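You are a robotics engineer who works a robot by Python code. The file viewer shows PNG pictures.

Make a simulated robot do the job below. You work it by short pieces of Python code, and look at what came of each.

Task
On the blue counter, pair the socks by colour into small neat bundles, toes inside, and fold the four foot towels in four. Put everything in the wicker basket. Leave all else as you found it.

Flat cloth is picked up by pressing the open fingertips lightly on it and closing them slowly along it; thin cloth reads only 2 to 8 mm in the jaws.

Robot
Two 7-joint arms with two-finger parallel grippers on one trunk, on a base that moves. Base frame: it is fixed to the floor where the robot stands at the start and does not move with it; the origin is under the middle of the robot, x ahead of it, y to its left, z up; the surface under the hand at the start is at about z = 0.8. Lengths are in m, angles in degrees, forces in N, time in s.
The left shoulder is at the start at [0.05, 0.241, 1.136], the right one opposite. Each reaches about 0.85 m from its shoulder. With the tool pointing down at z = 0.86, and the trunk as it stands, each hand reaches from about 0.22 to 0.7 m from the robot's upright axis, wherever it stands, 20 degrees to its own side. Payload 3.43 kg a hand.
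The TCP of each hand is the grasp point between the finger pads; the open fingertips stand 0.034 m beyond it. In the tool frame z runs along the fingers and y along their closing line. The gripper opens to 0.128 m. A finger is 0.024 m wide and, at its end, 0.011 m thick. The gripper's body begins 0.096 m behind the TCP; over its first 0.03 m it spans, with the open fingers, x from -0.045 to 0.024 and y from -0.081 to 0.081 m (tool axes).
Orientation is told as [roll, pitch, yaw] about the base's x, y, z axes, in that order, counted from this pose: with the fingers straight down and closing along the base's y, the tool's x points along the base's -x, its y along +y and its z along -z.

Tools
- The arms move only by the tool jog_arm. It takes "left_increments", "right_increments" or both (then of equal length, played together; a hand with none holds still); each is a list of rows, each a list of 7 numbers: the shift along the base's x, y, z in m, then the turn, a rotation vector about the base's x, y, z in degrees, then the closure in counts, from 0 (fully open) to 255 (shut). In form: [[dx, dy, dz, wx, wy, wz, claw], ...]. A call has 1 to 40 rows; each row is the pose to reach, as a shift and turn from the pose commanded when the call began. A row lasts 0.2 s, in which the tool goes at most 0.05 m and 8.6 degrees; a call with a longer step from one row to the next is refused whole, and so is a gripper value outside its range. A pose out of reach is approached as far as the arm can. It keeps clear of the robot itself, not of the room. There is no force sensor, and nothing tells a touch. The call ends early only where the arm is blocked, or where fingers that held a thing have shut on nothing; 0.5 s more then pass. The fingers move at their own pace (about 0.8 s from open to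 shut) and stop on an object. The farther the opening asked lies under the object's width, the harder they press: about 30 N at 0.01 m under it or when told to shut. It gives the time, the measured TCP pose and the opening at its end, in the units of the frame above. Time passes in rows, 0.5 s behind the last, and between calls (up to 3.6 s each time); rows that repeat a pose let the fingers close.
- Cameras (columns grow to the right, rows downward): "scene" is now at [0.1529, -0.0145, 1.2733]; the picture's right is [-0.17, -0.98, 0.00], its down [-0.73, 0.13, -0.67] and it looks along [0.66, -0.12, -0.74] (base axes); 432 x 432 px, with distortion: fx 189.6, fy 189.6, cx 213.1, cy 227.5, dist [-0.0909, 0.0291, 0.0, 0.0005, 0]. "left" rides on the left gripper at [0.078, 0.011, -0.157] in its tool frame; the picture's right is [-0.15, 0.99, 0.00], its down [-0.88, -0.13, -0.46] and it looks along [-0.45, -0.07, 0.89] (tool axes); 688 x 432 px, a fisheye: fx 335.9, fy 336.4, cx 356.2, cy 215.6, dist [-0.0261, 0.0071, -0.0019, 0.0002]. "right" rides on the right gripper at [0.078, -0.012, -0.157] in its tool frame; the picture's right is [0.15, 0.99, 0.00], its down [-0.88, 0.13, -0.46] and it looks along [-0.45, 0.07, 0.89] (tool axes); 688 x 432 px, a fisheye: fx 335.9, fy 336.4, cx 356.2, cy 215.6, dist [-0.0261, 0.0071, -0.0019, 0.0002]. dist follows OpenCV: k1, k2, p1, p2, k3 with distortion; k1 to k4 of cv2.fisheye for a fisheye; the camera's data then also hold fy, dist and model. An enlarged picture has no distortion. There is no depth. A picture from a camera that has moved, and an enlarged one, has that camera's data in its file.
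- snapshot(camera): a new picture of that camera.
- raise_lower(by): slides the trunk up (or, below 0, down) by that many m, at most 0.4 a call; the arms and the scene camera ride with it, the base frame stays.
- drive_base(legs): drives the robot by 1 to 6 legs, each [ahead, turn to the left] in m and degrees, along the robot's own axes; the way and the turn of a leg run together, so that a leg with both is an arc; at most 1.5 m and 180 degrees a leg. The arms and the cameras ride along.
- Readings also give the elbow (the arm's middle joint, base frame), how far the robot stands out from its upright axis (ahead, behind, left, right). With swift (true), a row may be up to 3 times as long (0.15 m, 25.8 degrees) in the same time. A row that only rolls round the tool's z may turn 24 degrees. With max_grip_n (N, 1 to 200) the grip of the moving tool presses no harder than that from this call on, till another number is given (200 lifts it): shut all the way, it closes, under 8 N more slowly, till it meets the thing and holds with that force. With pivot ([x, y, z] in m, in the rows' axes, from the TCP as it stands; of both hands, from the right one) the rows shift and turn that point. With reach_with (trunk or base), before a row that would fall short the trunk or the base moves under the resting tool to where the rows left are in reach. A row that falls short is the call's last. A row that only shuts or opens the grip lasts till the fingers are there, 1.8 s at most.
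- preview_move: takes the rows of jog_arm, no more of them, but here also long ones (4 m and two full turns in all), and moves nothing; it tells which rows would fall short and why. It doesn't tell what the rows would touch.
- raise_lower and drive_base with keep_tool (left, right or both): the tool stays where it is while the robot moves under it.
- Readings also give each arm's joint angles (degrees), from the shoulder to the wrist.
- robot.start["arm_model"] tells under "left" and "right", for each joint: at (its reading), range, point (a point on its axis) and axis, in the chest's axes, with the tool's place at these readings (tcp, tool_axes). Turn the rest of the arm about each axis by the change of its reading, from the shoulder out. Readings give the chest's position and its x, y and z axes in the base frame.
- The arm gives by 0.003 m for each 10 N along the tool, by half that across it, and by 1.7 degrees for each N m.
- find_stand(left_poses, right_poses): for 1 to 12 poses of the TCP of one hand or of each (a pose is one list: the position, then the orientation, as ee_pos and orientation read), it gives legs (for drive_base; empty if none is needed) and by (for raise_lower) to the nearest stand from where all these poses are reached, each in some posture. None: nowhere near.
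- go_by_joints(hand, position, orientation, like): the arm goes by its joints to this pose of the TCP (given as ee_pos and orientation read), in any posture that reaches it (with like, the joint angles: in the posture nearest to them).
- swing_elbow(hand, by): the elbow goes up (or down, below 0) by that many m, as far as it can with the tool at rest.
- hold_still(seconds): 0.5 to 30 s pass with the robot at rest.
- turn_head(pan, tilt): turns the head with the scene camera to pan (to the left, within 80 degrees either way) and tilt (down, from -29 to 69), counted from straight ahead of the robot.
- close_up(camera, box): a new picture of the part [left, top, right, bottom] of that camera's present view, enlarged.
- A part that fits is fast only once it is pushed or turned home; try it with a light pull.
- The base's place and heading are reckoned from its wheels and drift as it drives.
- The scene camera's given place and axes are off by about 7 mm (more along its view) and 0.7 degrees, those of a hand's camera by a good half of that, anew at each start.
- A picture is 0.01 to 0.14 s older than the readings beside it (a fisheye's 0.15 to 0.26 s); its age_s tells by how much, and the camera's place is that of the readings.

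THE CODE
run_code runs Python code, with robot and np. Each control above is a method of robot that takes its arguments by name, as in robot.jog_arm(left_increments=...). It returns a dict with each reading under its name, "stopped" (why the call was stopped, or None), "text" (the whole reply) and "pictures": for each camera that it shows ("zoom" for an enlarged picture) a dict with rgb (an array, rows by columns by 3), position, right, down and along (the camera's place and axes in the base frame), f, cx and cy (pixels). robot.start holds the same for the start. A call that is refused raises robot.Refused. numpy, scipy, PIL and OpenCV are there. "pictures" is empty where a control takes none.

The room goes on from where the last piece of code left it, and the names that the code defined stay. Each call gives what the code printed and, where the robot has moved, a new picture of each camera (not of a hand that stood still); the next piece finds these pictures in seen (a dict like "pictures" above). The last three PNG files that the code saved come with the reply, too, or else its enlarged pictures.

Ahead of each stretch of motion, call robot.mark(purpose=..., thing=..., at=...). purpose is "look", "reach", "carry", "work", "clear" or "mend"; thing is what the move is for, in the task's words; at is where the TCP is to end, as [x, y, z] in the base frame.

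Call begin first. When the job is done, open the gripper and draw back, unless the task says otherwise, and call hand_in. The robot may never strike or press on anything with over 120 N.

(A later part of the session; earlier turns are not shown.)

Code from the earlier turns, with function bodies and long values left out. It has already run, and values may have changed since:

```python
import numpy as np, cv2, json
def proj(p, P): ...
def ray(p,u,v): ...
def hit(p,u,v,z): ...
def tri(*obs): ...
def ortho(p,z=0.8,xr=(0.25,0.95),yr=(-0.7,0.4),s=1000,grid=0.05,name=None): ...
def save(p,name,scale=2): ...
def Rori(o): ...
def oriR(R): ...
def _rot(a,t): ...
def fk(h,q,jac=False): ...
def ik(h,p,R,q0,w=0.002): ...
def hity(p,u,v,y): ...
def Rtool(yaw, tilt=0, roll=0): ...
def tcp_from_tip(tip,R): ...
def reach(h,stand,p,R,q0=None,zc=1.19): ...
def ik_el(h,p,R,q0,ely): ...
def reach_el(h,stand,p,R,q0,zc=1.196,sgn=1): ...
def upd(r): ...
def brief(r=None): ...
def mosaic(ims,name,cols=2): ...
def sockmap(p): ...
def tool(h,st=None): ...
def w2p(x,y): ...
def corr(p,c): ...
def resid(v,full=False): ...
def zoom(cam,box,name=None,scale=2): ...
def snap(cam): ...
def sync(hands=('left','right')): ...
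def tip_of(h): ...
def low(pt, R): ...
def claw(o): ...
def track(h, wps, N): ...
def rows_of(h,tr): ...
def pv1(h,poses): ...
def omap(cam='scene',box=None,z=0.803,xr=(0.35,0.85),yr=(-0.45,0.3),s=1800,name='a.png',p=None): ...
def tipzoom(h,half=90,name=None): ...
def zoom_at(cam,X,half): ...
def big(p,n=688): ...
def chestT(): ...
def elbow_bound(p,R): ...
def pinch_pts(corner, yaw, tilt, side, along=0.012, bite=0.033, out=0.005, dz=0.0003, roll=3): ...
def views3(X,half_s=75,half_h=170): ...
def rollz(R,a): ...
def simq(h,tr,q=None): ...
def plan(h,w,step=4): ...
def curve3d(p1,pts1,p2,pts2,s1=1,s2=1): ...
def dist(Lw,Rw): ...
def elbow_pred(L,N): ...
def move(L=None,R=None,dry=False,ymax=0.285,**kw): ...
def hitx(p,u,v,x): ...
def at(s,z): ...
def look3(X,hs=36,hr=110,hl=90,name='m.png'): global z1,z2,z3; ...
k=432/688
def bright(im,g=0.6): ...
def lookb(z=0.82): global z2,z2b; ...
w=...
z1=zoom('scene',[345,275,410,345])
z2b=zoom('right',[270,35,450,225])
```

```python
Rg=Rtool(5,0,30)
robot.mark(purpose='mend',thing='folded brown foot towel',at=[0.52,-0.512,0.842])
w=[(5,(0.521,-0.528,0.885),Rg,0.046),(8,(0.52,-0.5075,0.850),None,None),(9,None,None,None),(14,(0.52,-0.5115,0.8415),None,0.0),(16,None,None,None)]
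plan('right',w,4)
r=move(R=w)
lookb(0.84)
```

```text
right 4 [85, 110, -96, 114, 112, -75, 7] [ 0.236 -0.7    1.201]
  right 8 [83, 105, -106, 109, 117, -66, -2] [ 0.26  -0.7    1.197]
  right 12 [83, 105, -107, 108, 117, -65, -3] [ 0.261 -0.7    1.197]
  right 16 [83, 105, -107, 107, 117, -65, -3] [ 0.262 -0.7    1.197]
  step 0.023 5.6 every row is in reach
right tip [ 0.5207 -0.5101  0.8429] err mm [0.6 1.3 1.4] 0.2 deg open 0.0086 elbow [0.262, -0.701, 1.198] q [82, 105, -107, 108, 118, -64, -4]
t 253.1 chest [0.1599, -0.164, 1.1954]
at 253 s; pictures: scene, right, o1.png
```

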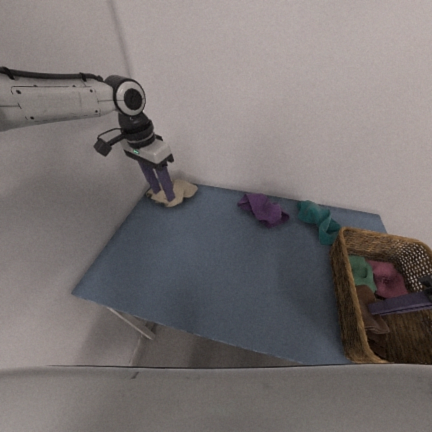

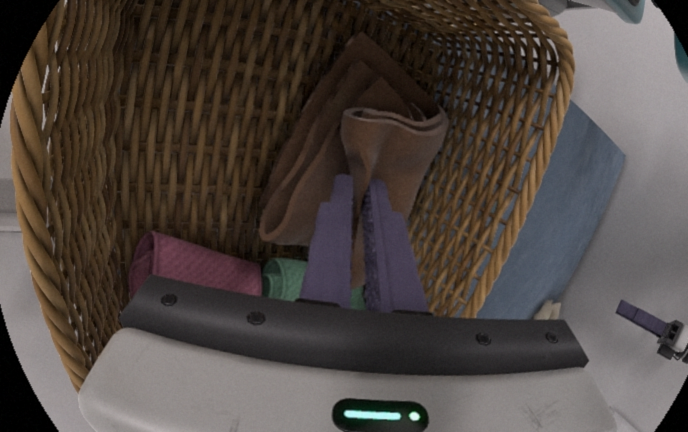

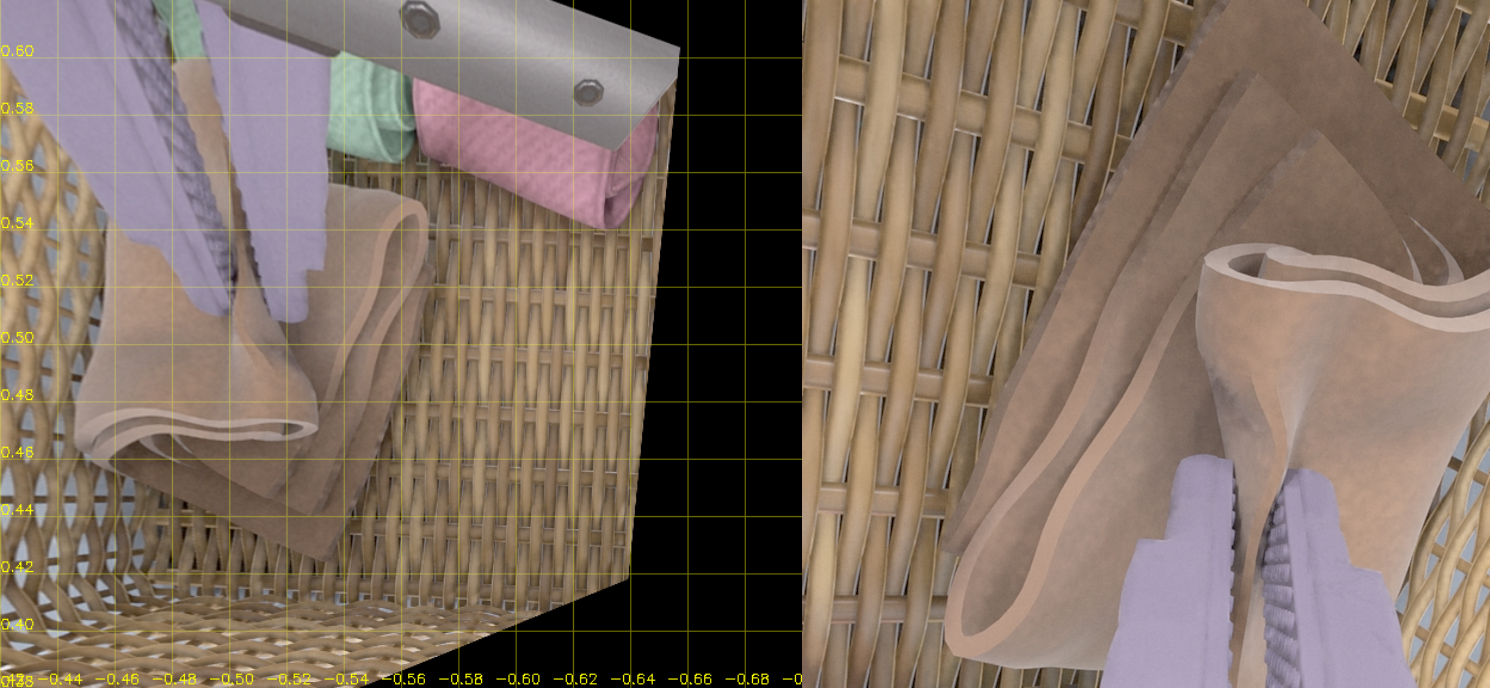

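```python
robot.mark(purpose='mend',thing='folded brown foot towel',at=[0.488,-0.63,0.985])
w=[(3,(0.518,-0.50,0.90),Rtool(4,0,22),None),(7,(0.505,-0.54,0.985),Rtool(0,0,10),None),(11,(0.488,-0.63,0.985),Rtool(-2,0,0),None)]
r=move(R=w)
z1=zoom('scene',[372,270,432,365]); z2b=zoom('right',[260,30,460,230])
mosaic([bright(big(z1)),bright(z2b['rgb'])],'m.png')
```

```text
right tip [ 0.4886 -0.6299  0.9858] err mm [0.6 0.2 0.8] 0.2 deg open 0.0079 elbow [0.2, -0.695, 1.205] q [88, 116, -77, 121, 96, -100, 19]
t 255.9 chest [0.1599, -0.1643, 1.1962]
at 256 s; pictures: scene, right, m.png
```

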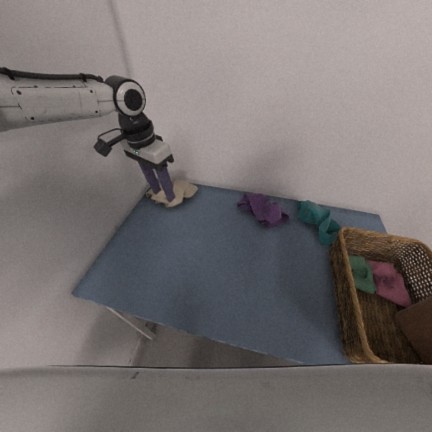

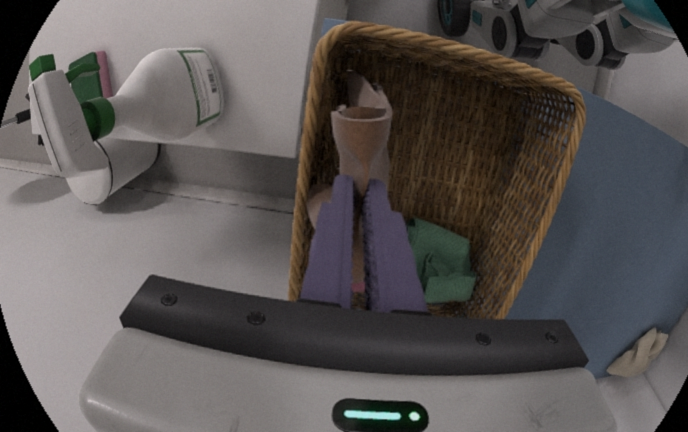

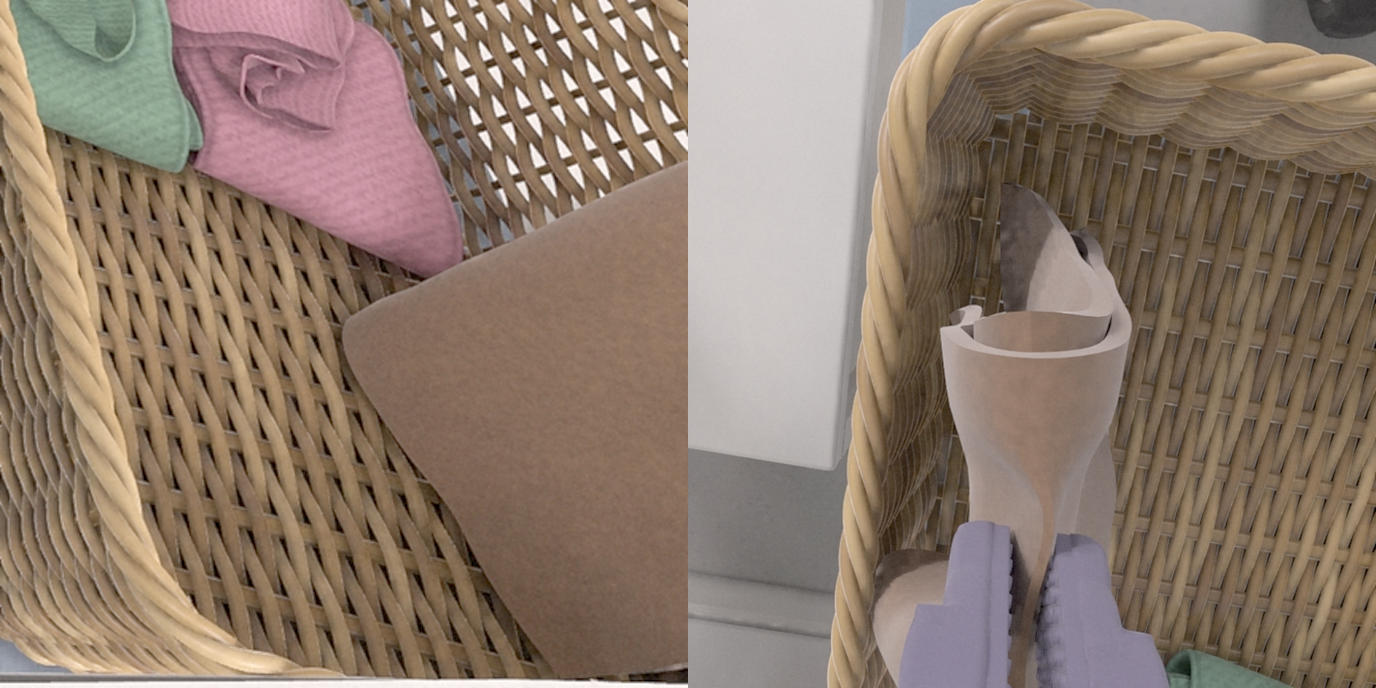

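```python
robot.mark(purpose='carry',thing='folded brown foot towel',at=[0.488,-0.513,0.846])
w=[(2,(0.487,-0.638,0.965),None,None),(6,(0.488,-0.575,0.915),Rtool(-2,0,-10),None),(12,(0.488,-0.513,0.846),Rtool(-2,0,-12),None)]
plan('right',w,4)
r=move(R=w)
lookb(0.825)
```

```text
right 4 [85, 115, -84, 128, 88, -92, 27] [ 0.207 -0.696  1.208]
  right 8 [79, 103, -91, 137, 76, -88, 50] [ 0.274 -0.7    1.205]
  right 12 [75, 93, -97, 138, 68, -86, 62] [ 0.324 -0.694  1.193]
  step 0.026 2.5 every row is in reach
right tip [ 0.4883 -0.5121  0.8465] err mm [0.3 0.9 0.4] 0.2 deg open 0.0076 elbow [0.325, -0.693, 1.194] q [74, 93, -95, 138, 68, -86, 62]
t 259.2 chest [0.1601, -0.1641, 1.1964]
at 259 s; pictures: scene, right, o1.png
```

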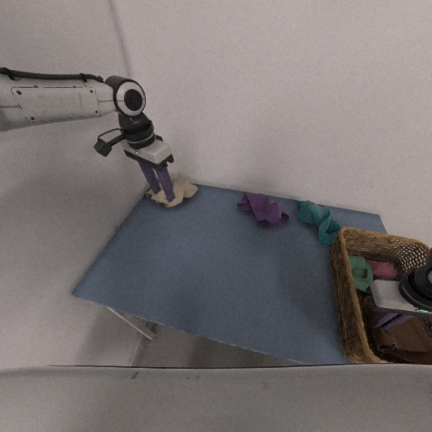

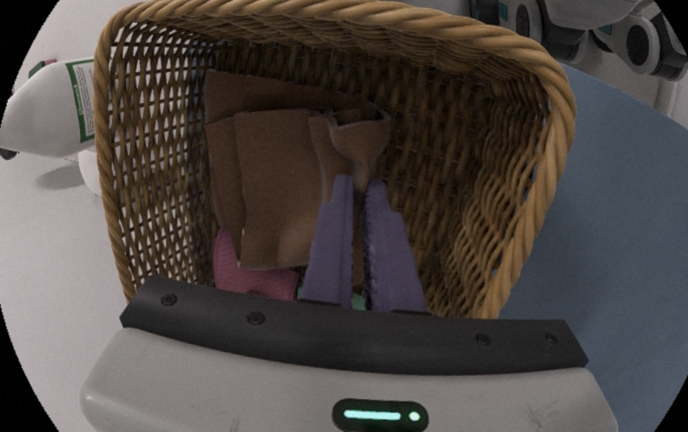

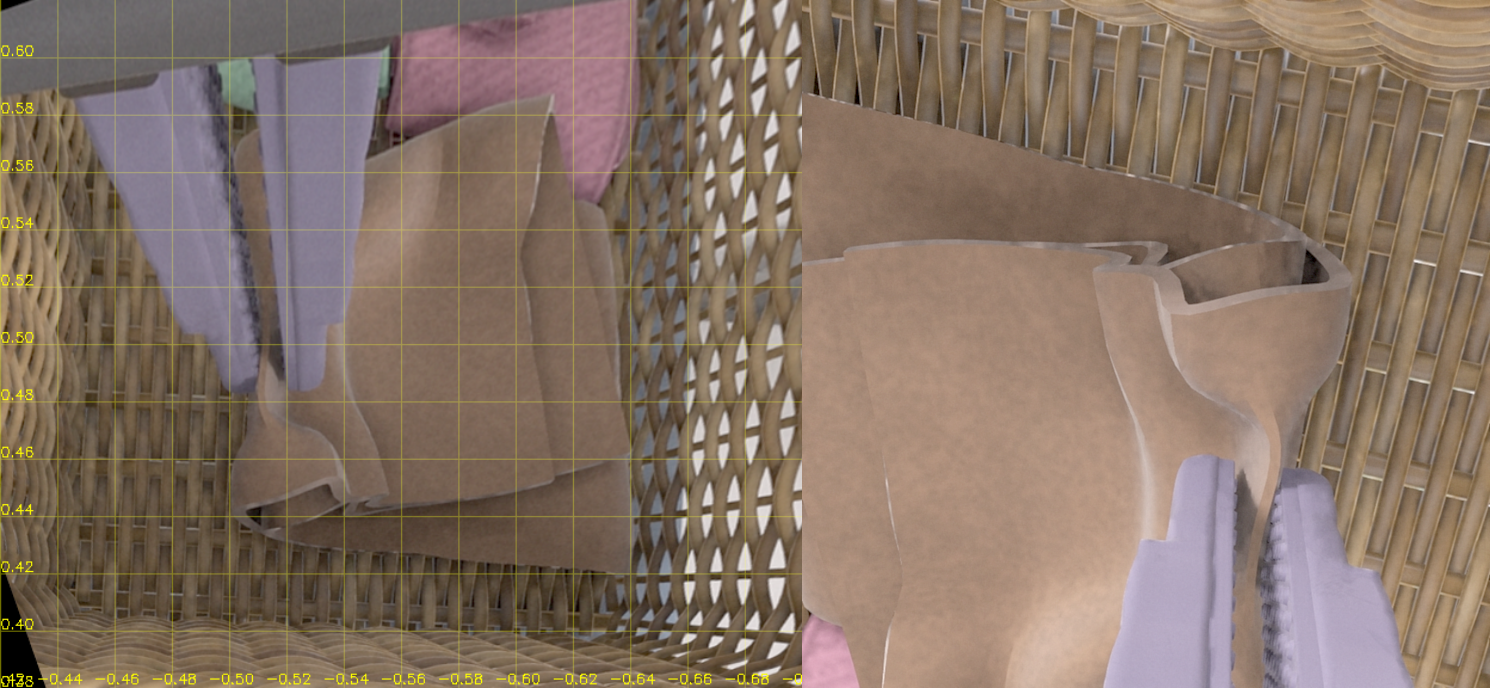

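```python
w=[(3,(0.486,-0.495,0.834),Rtool(-2,0,-8),None),(4,None,None,None),(9,(0.486,-0.518,0.838),None,0.062),(10,None,None,None)]
r=move(R=w)
lookb(0.825)
```

```text
right tip [ 0.4866 -0.5171  0.8385] err mm [0.4 0.9 0.5] 0.3 deg open 0.0619 elbow [0.303, -0.697, 1.201] q [72, 97, -96, 137, 69, -79, 57]
t 261.4 chest [0.16, -0.1642, 1.1964]
at 261 s; pictures: scene, right, o1.png
```

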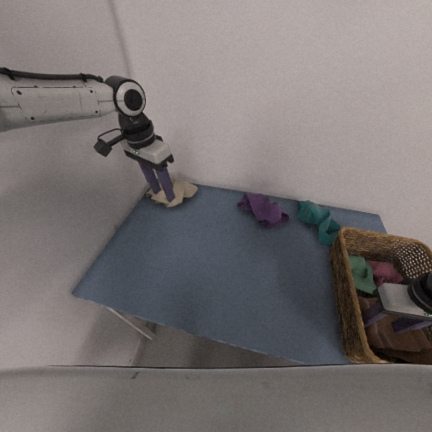

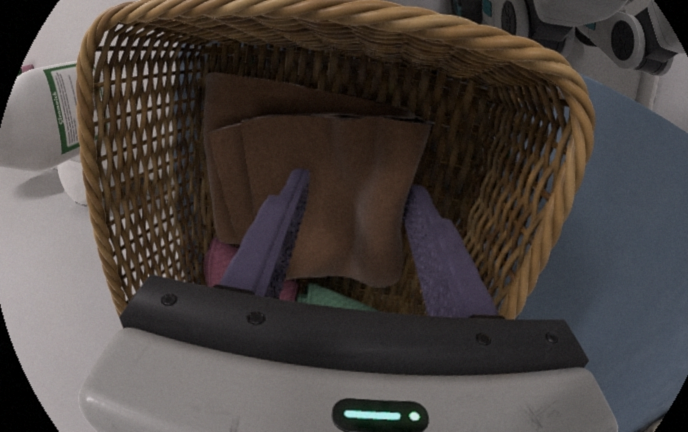

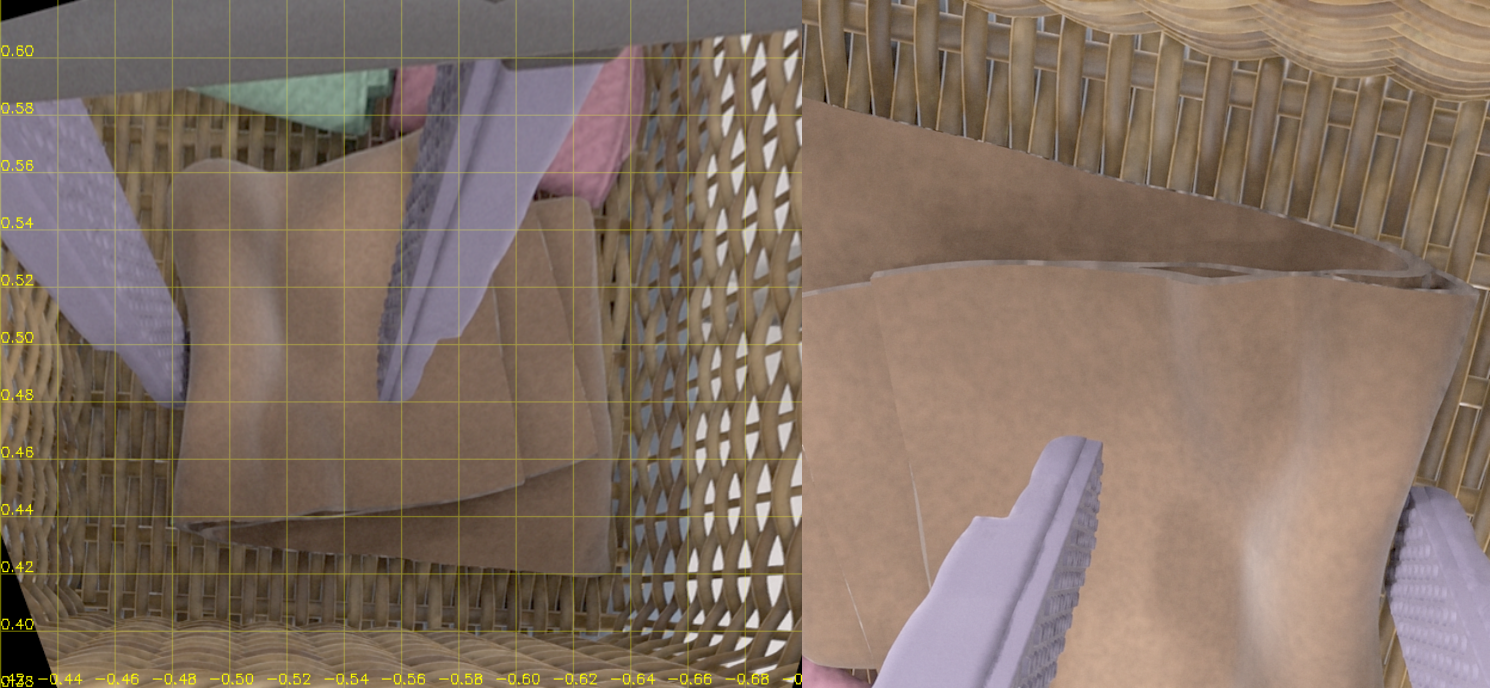

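```python
z1=zoom('scene',[365,305,432,368]); z2b=zoom('right',[190,50,400,300])
mosaic([bright(big(z1)),bright(cv2.resize(z2b['rgb'],(688,688)))],'m.png')
```

```text
at 261 s; pictures: m.png
```

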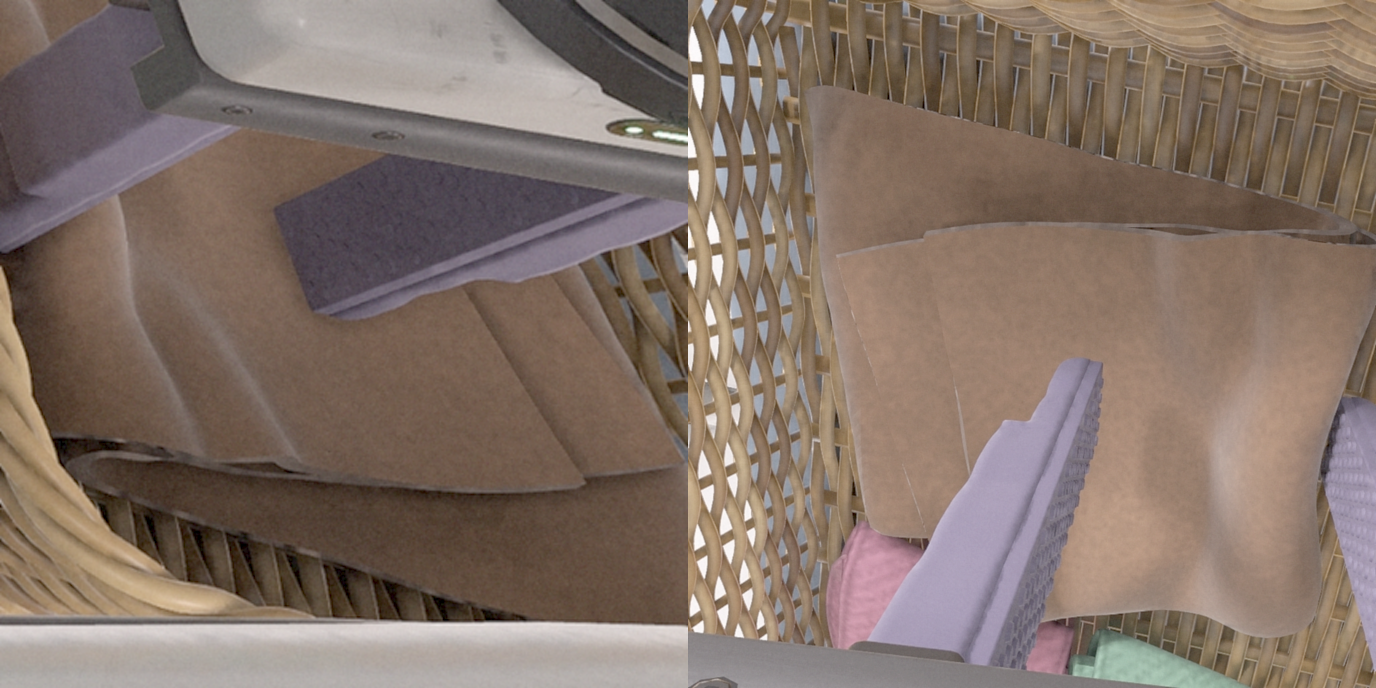

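```python
print('top corner',tri((z1,584*k,485*k),(z2b,925-688,234)))
print('2nd corner',tri((z1,680*k,464*k),(z2b,838-688,256)))
print('3rd corner',hit(z2b,815-688,88,0.818))
print('far right 3rd',hit(z2b,875-688,530,0.825))
print('crease near',tri((z1,62*k,458*k),(z2b,1355-688,228)))
```

```text
top corner (array([ 0.44506084, -0.58980534,  0.8508996 ]), [0.0008351768905398951, 0.00083517689053996])
2nd corner (array([ 0.452217  , -0.60876507,  0.85613604]), [0.0006668415878354113, 0.0006668415878354954])
3rd corner [ 0.42050023 -0.63424691  0.818     ]
far right 3rd [ 0.5504274  -0.62383585  0.825     ]
crease near (array([ 0.43285925, -0.49016318,  0.82753581]), [0.0007840341339264823, 0.0007840341339264524])
at 261 s; pictures: none, as the robot has not moved
```

```python
robot.mark(purpose='mend',thing='folded brown foot towel',at=[0.475,-0.585,0.905])
w=[(3,(0.486,-0.517,0.885),None,None),(7,(0.475,-0.585,0.905),Rtool(0,0,8),0.045)]
r=move(R=w)
z1=zoom('scene',[355,285,432,368]); z2b=zoom('right',[270,20,520,270])
mosaic([bright(big(z1)),bright(cv2.resize(z2b['rgb'],(688,688)))],'m.png')
```

```text
right tip [ 0.4753 -0.5844  0.9056] err mm [0.2 0.6 0.6] 0.1 deg open 0.045 elbow [0.184, -0.691, 1.208] q [85, 120, -92, 125, 96, -81, 16]
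t 263.4 chest [0.16, -0.1642, 1.1976]
at 263 s; pictures: scene, right, m.png
```

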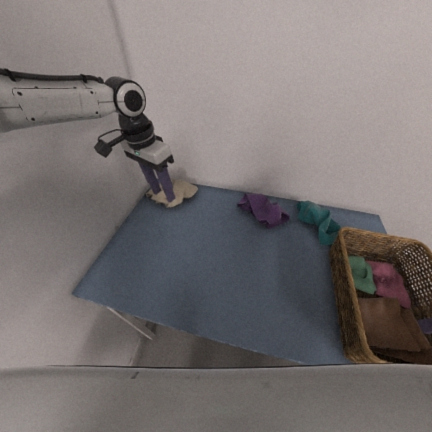

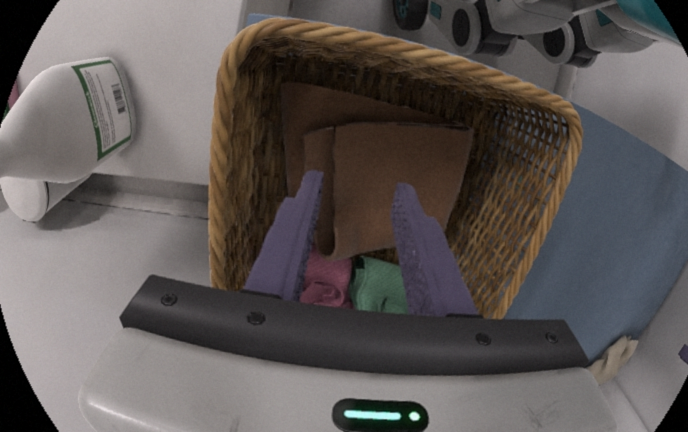

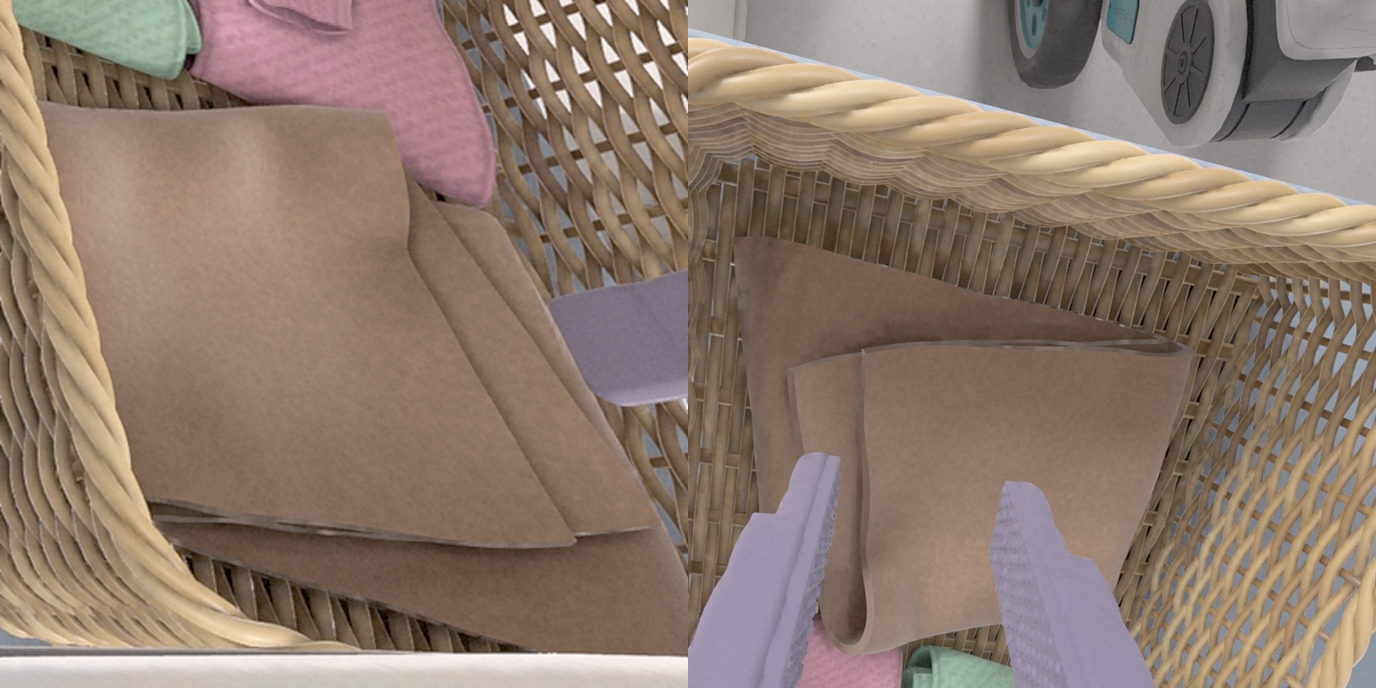

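```python
print('top corner',tri((z1,576*k,542*k),(z2b,863-688,350)))
print('2nd corner',tri((z1,660*k,524*k),(z2b,791-688,370)))
print('far top',tri((z1,386*k,112*k),(z2b,862-688,650)))
print('3rd corner',hit(z2b,735-688,238,0.818))
print('crease near',hit(z2b,1188-688,350,0.825))
for v in (420,480,540): print(hit(z2b,865-688,v,0.85), hit(z2b,{420:797,480:806,540:812}[v]-688,v,0.85))
```

```text
top corner (array([ 0.44698933, -0.59693326,  0.84181683]), [0.00044984227472971445, 0.00044984227472965124])
2nd corner (array([ 0.45561247, -0.61995206,  0.84512043]), [0.00041682043219692114, 0.00041682043219689837])
far top (array([ 0.56075999, -0.58477932,  0.85649805]), [0.002212020839446691, 0.002212020839446822])
3rd corner [ 0.4213016  -0.64104435  0.818     ]
crease near [ 0.43614588 -0.4725654   0.825     ]
[ 0.4687226  -0.59427025  0.85      ] [ 0.47116661 -0.61677028  0.85      ]
[ 0.49035159 -0.59153272  0.85      ] [ 0.49229715 -0.61191992  0.85      ]
[ 0.51384077 -0.58855975  0.85      ] [ 0.51539488 -0.60771019  0.85      ]
at 263 s; pictures: none, as the robot has not moved
```

```python
robot.mark(purpose='mend',thing='folded brown foot towel',at=[0.482,-0.569,0.829])
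w=[(2,(0.482,-0.596,0.875),Rtool(4,0,-2),0.063),(5,(0.482,-0.5965,0.829),Rtool(4,0,-4),None),(6,None,None,None),(13,(0.48,-0.569,0.829),None,0.0),(15,None,None,None)]
r=move(R=w)
lookb(0.83)
```

```text
right tip [ 0.4806 -0.5687  0.8301] err mm [0.6 0.3 1.1] 0.0 deg open 0.0054 elbow [0.243, -0.7, 1.21] q [79, 108, -104, 131, 73, -72, 34]
t 266.5 chest [0.1599, -0.1642, 1.1986]
at 267 s; pictures: scene, right, o1.png
```

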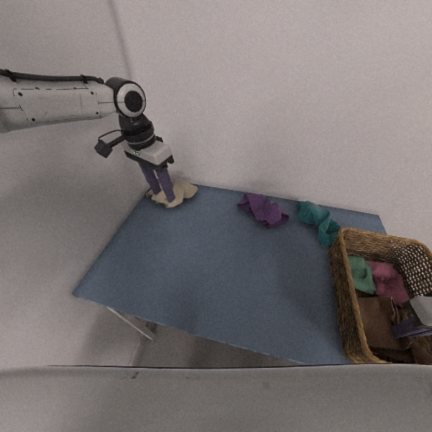

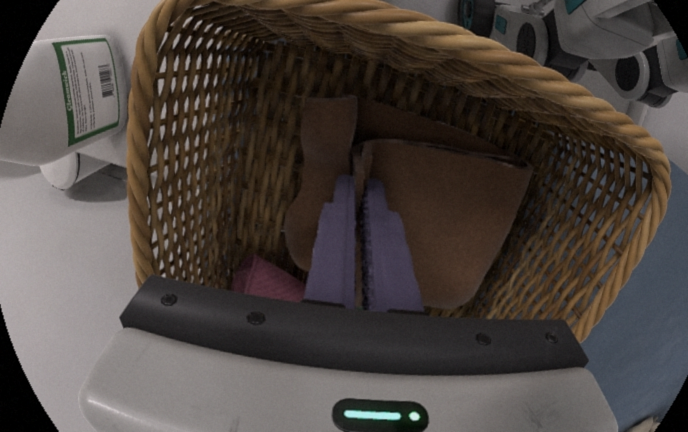

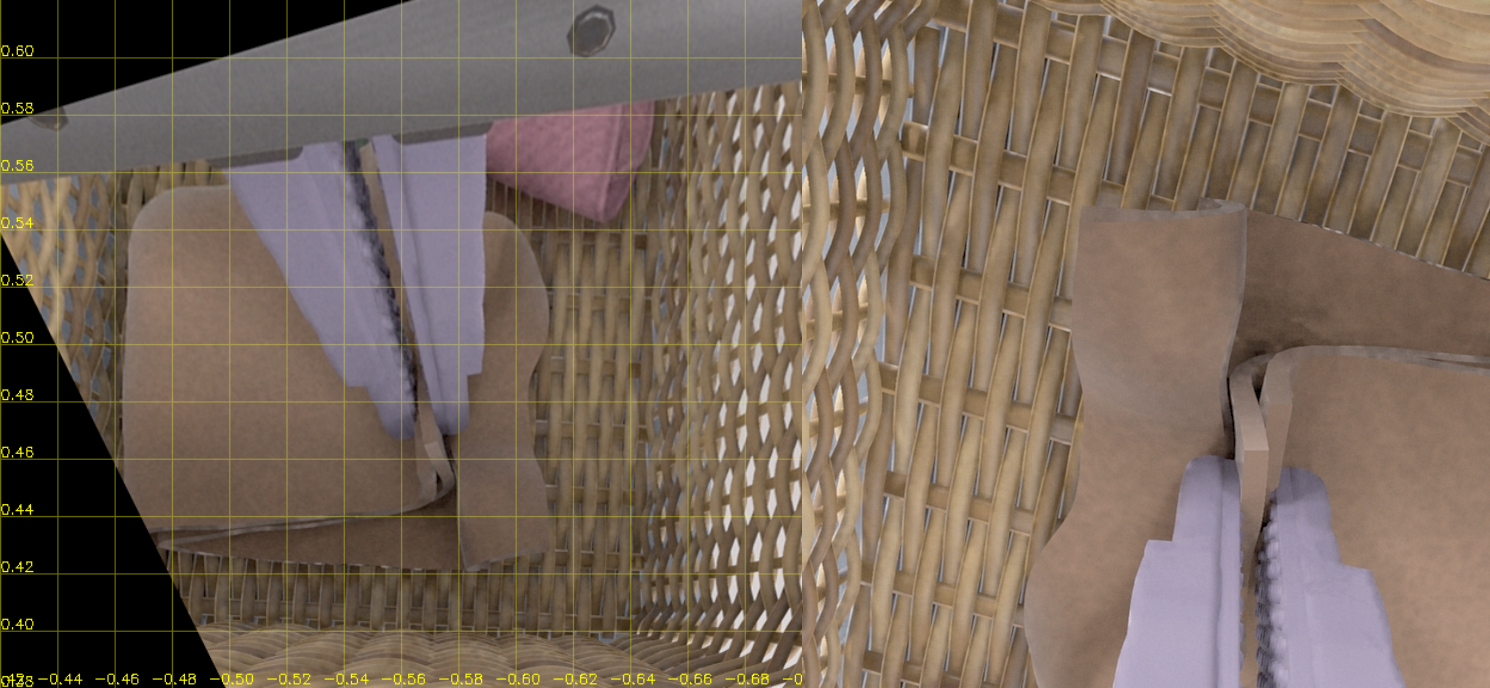

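```python
robot.mark(purpose='mend',thing='folded brown foot towel',at=[0.478,-0.599,0.83])
w=[(5,(0.479,-0.599,0.830),None,None)]
r=move(R=w)
lookb(0.825)
```

```text
right tip [ 0.4792 -0.5982  0.8307] err mm [0.2 0.7 0.7] 0.1 deg open 0.0054 elbow [0.226, -0.698, 1.215] q [78, 112, -103, 127, 75, -70, 27]
t 267.8 chest [0.16, -0.1641, 1.1986]
at 268 s; pictures: scene, right, o1.png
```

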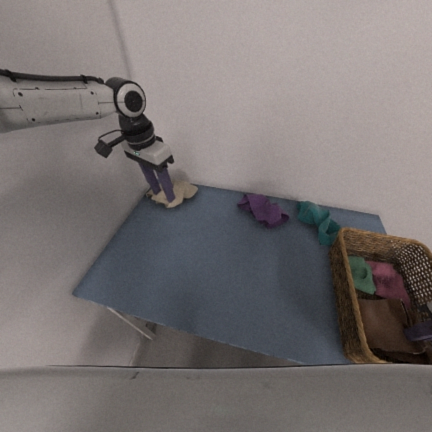

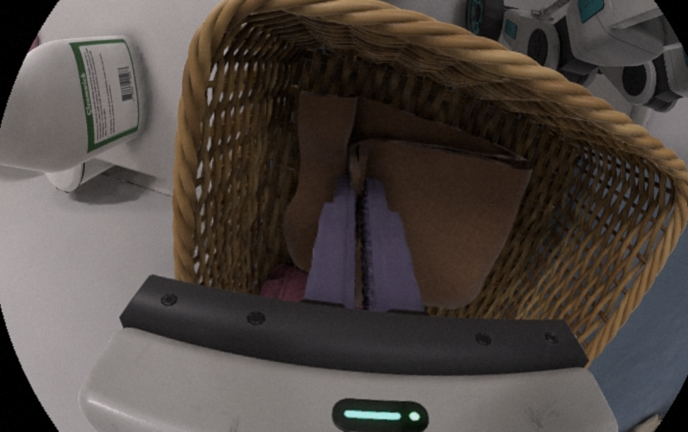

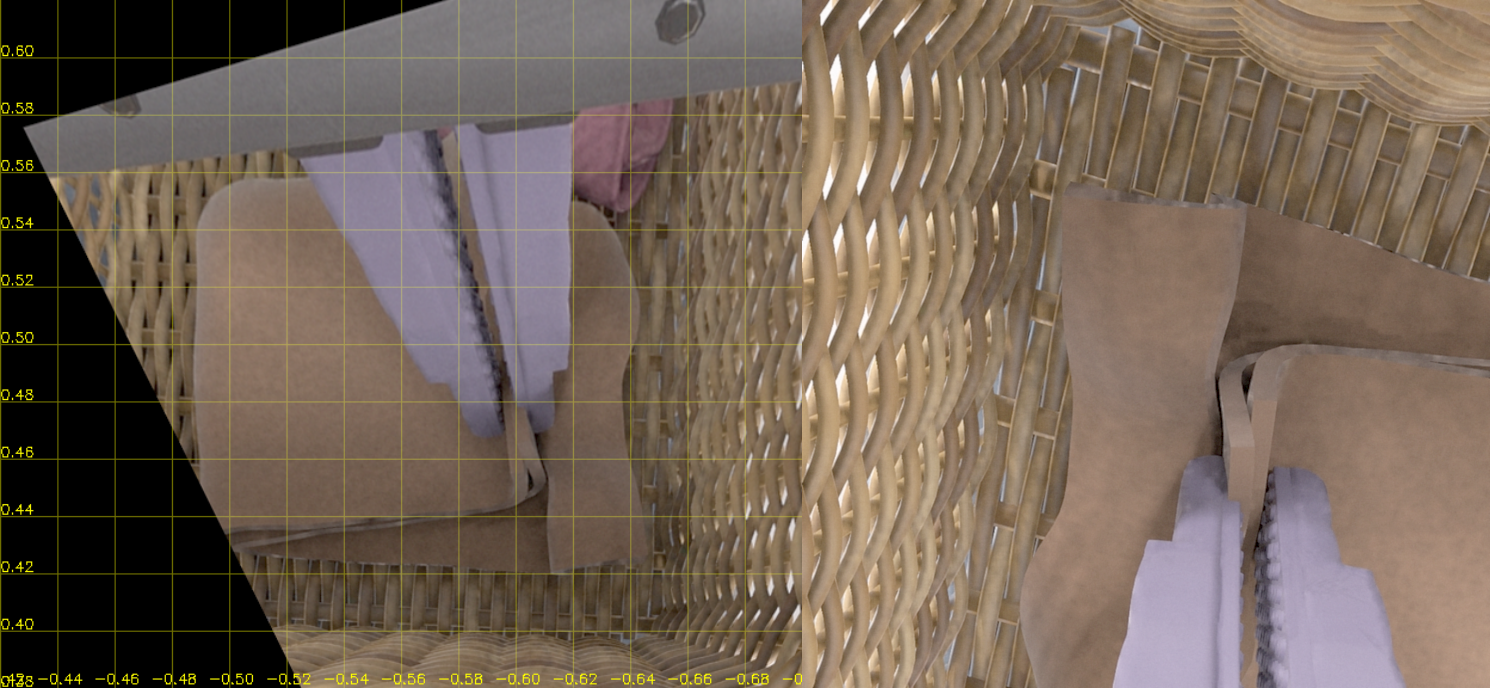

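```python
robot.mark(purpose='mend',thing='folded brown foot towel',at=[0.468,-0.515,0.92])
w=[(2,(0.478,-0.585,0.865),None,None),(7,(0.468,-0.515,0.922),Rtool(-2,0,8),None)]
r=move(R=w)
z1=zoom('scene',[355,285,432,368]); z2b=zoom('right',[200,20,450,270])
mosaic([bright(big(z1)),bright(cv2.resize(z2b['rgb'],(688,688))),bright(cv2.resize(ortho(z2b,0.82,(0.39,0.64),(-0.68,-0.43),2752,0.02),(688,688)))],'m.png')
```

```text
right tip [ 0.4681 -0.5137  0.9228] err mm [0.2 1.3 0.8] 0.1 deg open 0.0054 elbow [0.203, -0.696, 1.204] q [86, 116, -88, 136, 96, -83, 34]
t 269.8 chest [0.1601, -0.1642, 1.1956]
at 270 s; pictures: scene, right, m.png
```

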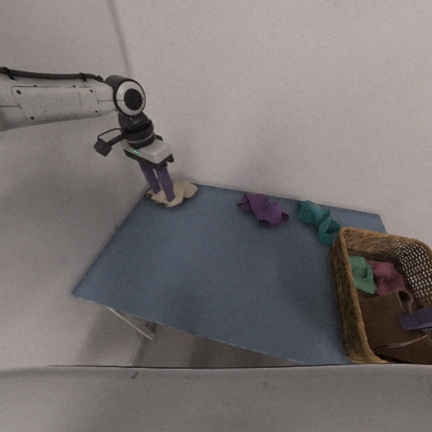

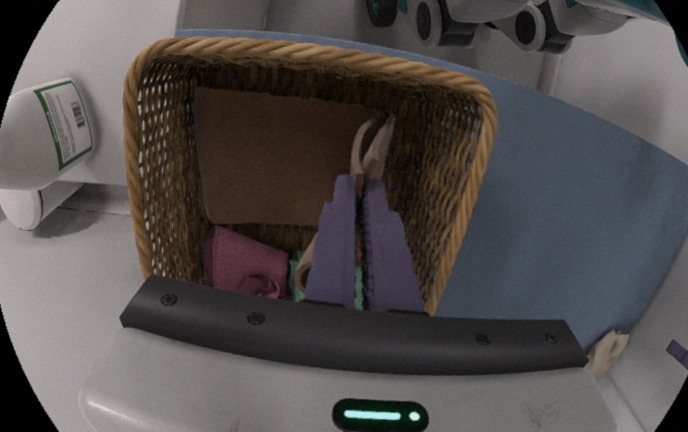

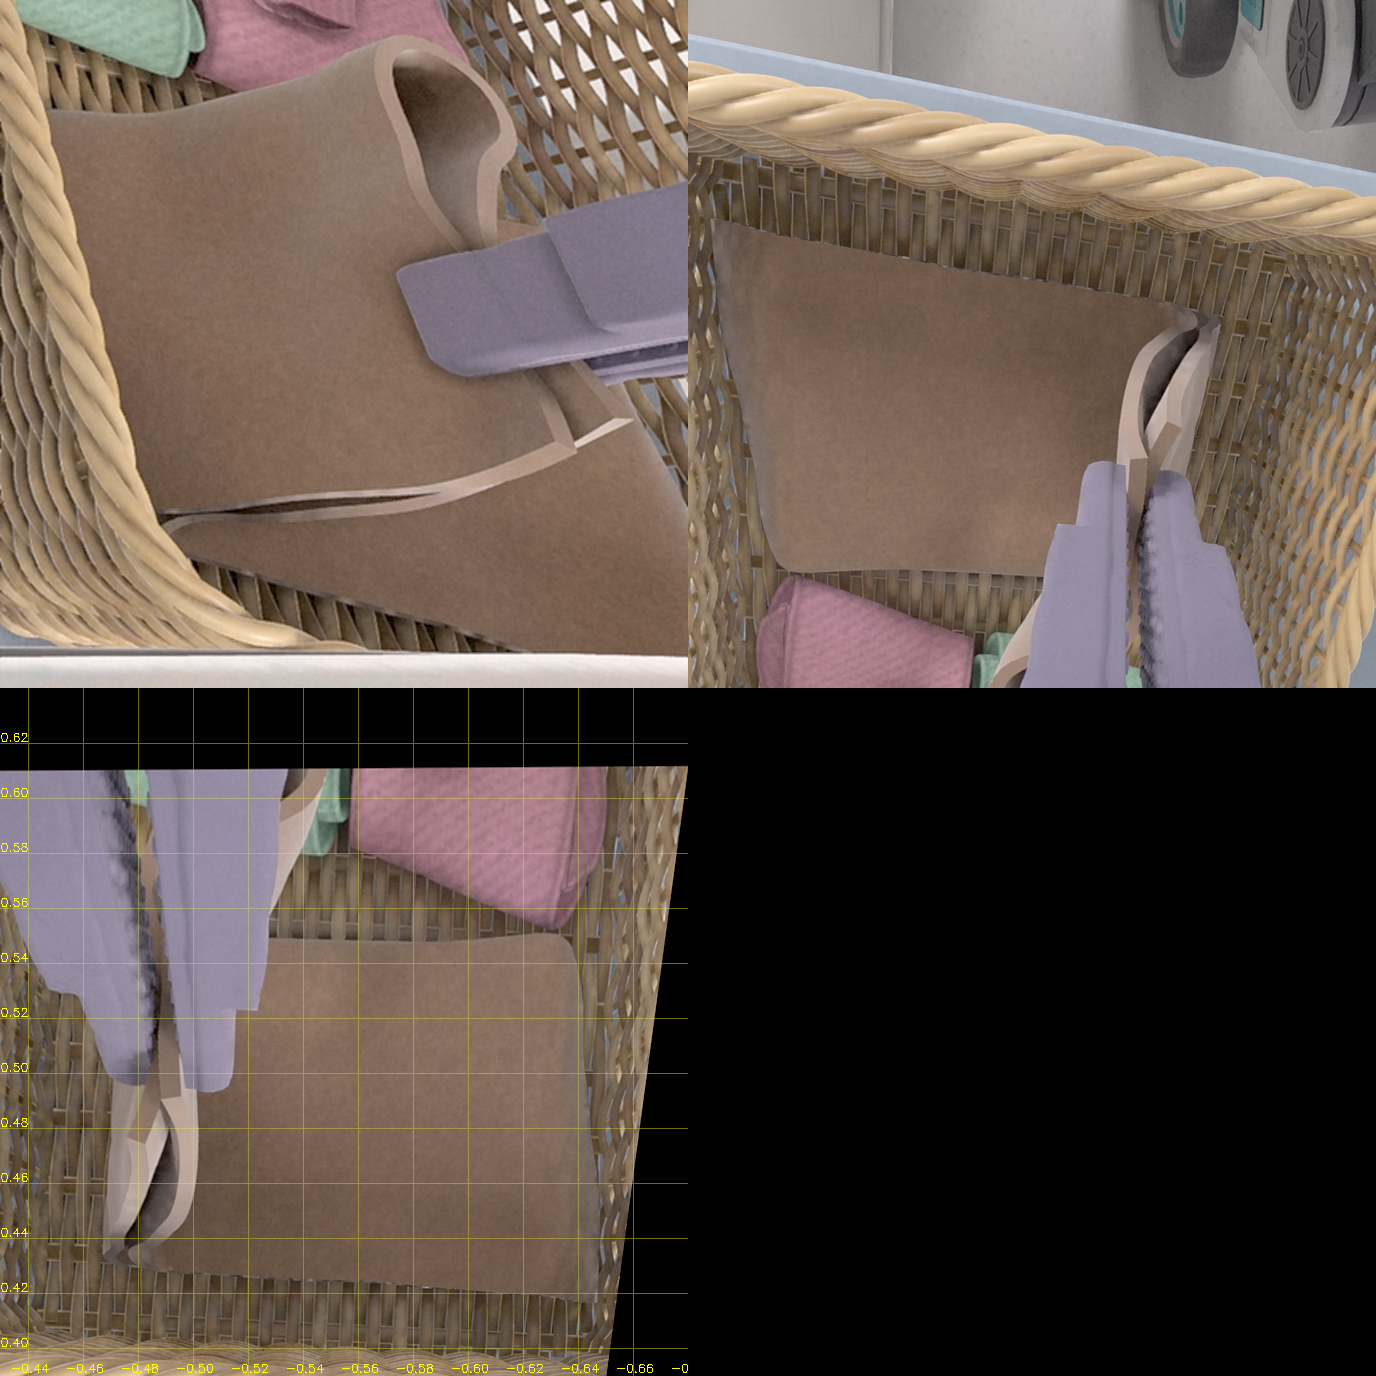

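```python
robot.mark(purpose='mend',thing='folded brown foot towel',at=[0.456,-0.60,0.842])
w=[(3,(0.459,-0.555,0.902),Rtool(-4,0,14),None),(7,(0.454,-0.601,0.843),Rtool(-4,0,15),None)]
plan('right',w,4)
r=move(R=w)
z1=zoom('scene',[355,285,432,368]); z2b=zoom('right',[250,20,530,300])
mosaic([bright(big(z1)),bright(cv2.resize(z2b['rgb'],(688,688))),bright(cv2.resize(ortho(z2b,0.825,(0.39,0.64),(-0.68,-0.43),2752,0.02),(688,688)))],'m.png')
```

```text
right 4 [86, 124, -98, 125, 99, -76, 15] [ 0.161 -0.685  1.203]
  right 7 [86, 123, -106, 117, 98, -70, 6] [ 0.165 -0.686  1.2  ]
  step 0.025 2.1 every row is in reach
right tip [ 0.454  -0.5997  0.8433] err mm [0.1 1.4 0.4] 0.2 deg open 0.0054 elbow [0.167, -0.687, 1.203] q [84, 123, -105, 118, 99, -69, 6]
t 272.7 chest [0.16, -0.1642, 1.1936]
at 273 s; pictures: scene, right, m.png
```

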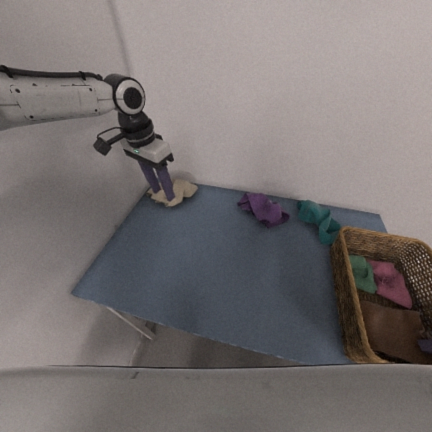

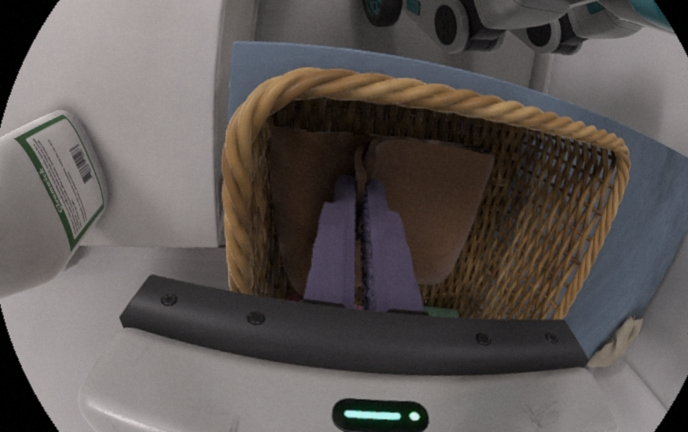

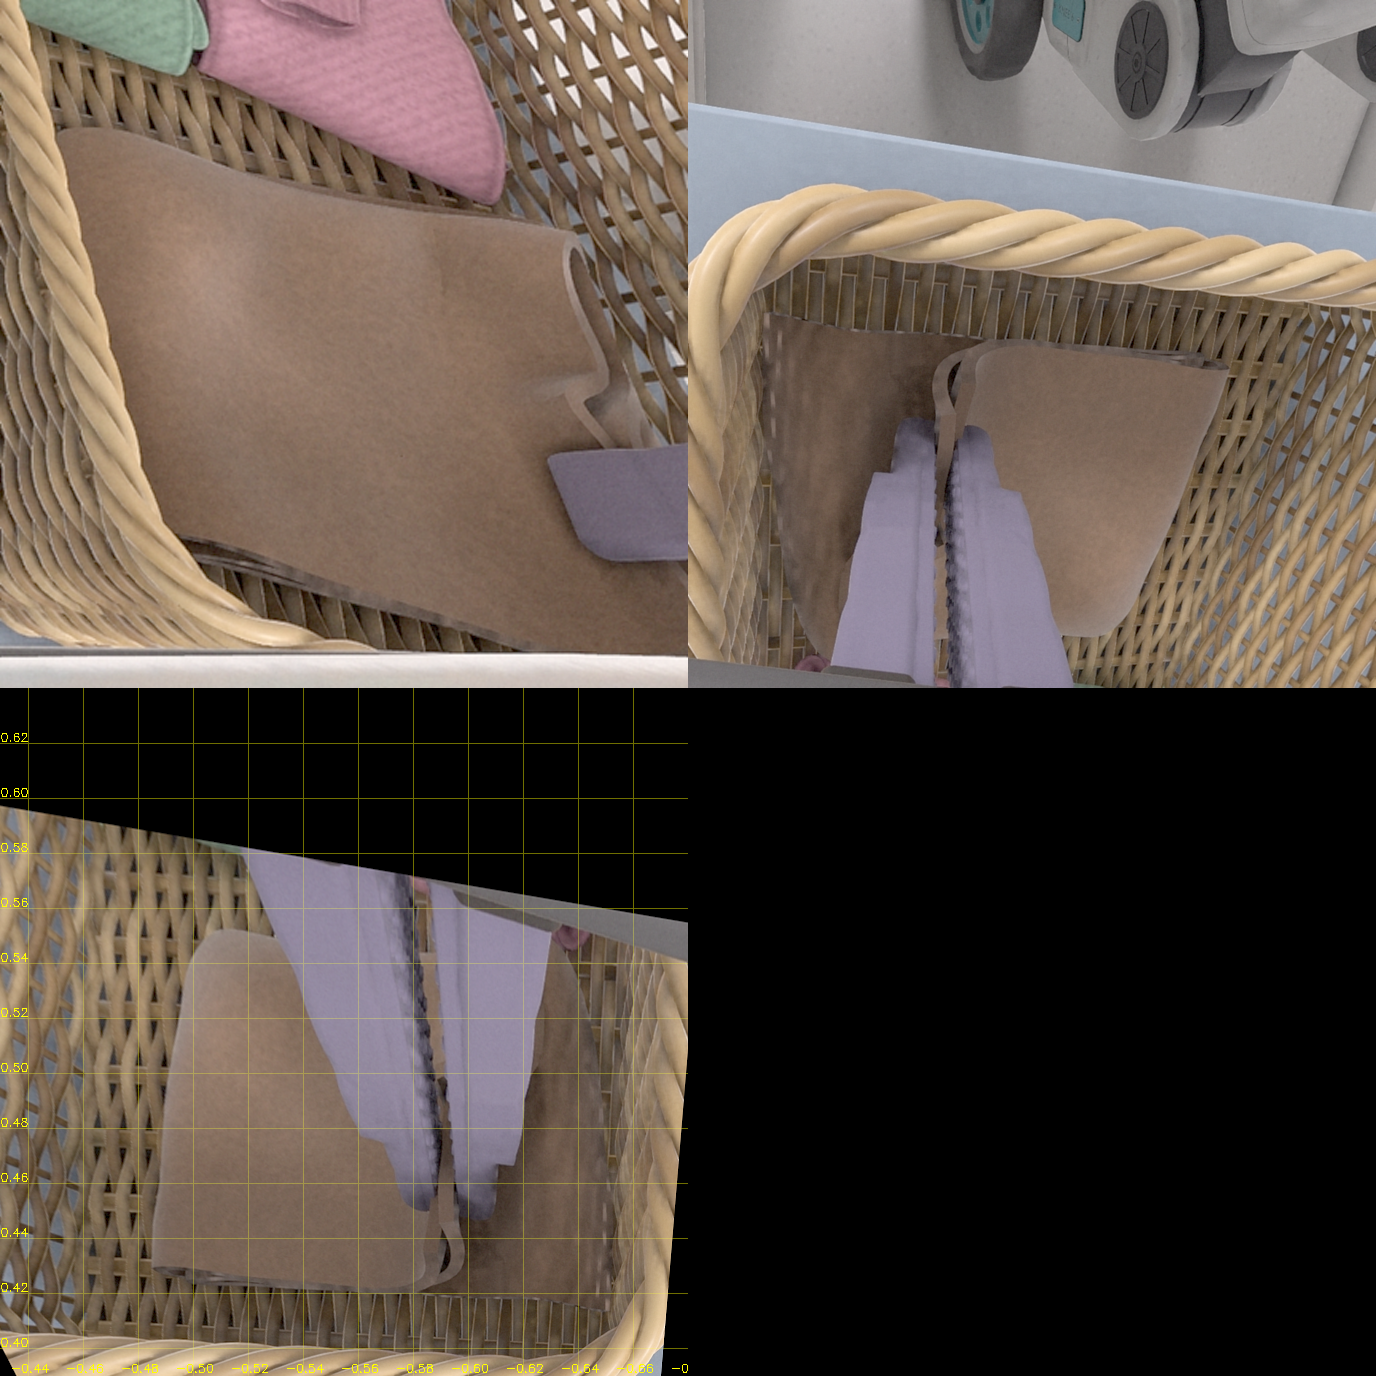

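```python
robot.mark(purpose='clear',thing='folded brown foot towel',at=[0.49,-0.60,0.95])
w=[(4,(0.454,-0.610,0.844),Rtool(-4,0,10),0.032),(7,(0.456,-0.616,0.90),None,None),(10,(0.49,-0.595,0.955),Rtool(-2,2,6),None)]
r=move(R=w)
z1=zoom('scene',[355,285,432,368]); z2b=zoom('right',[250,20,530,300])
mosaic([bright(big(z1)),bright(cv2.resize(z2b['rgb'],(688,688))),bright(cv2.resize(ortho(z2b,0.825,(0.39,0.64),(-0.68,-0.43),2752,0.02),(688,688)))],'m.png')
```

```text
right tip [ 0.4898 -0.5936  0.9563] err mm [-0.1  1.5  1.3] 0.3 deg open 0.032 elbow [0.189, -0.692, 1.21] q [86, 119, -82, 124, 99, -89, 20]
t 275.2 chest [0.1599, -0.1642, 1.1978]
at 275 s; pictures: scene, right, m.png
```

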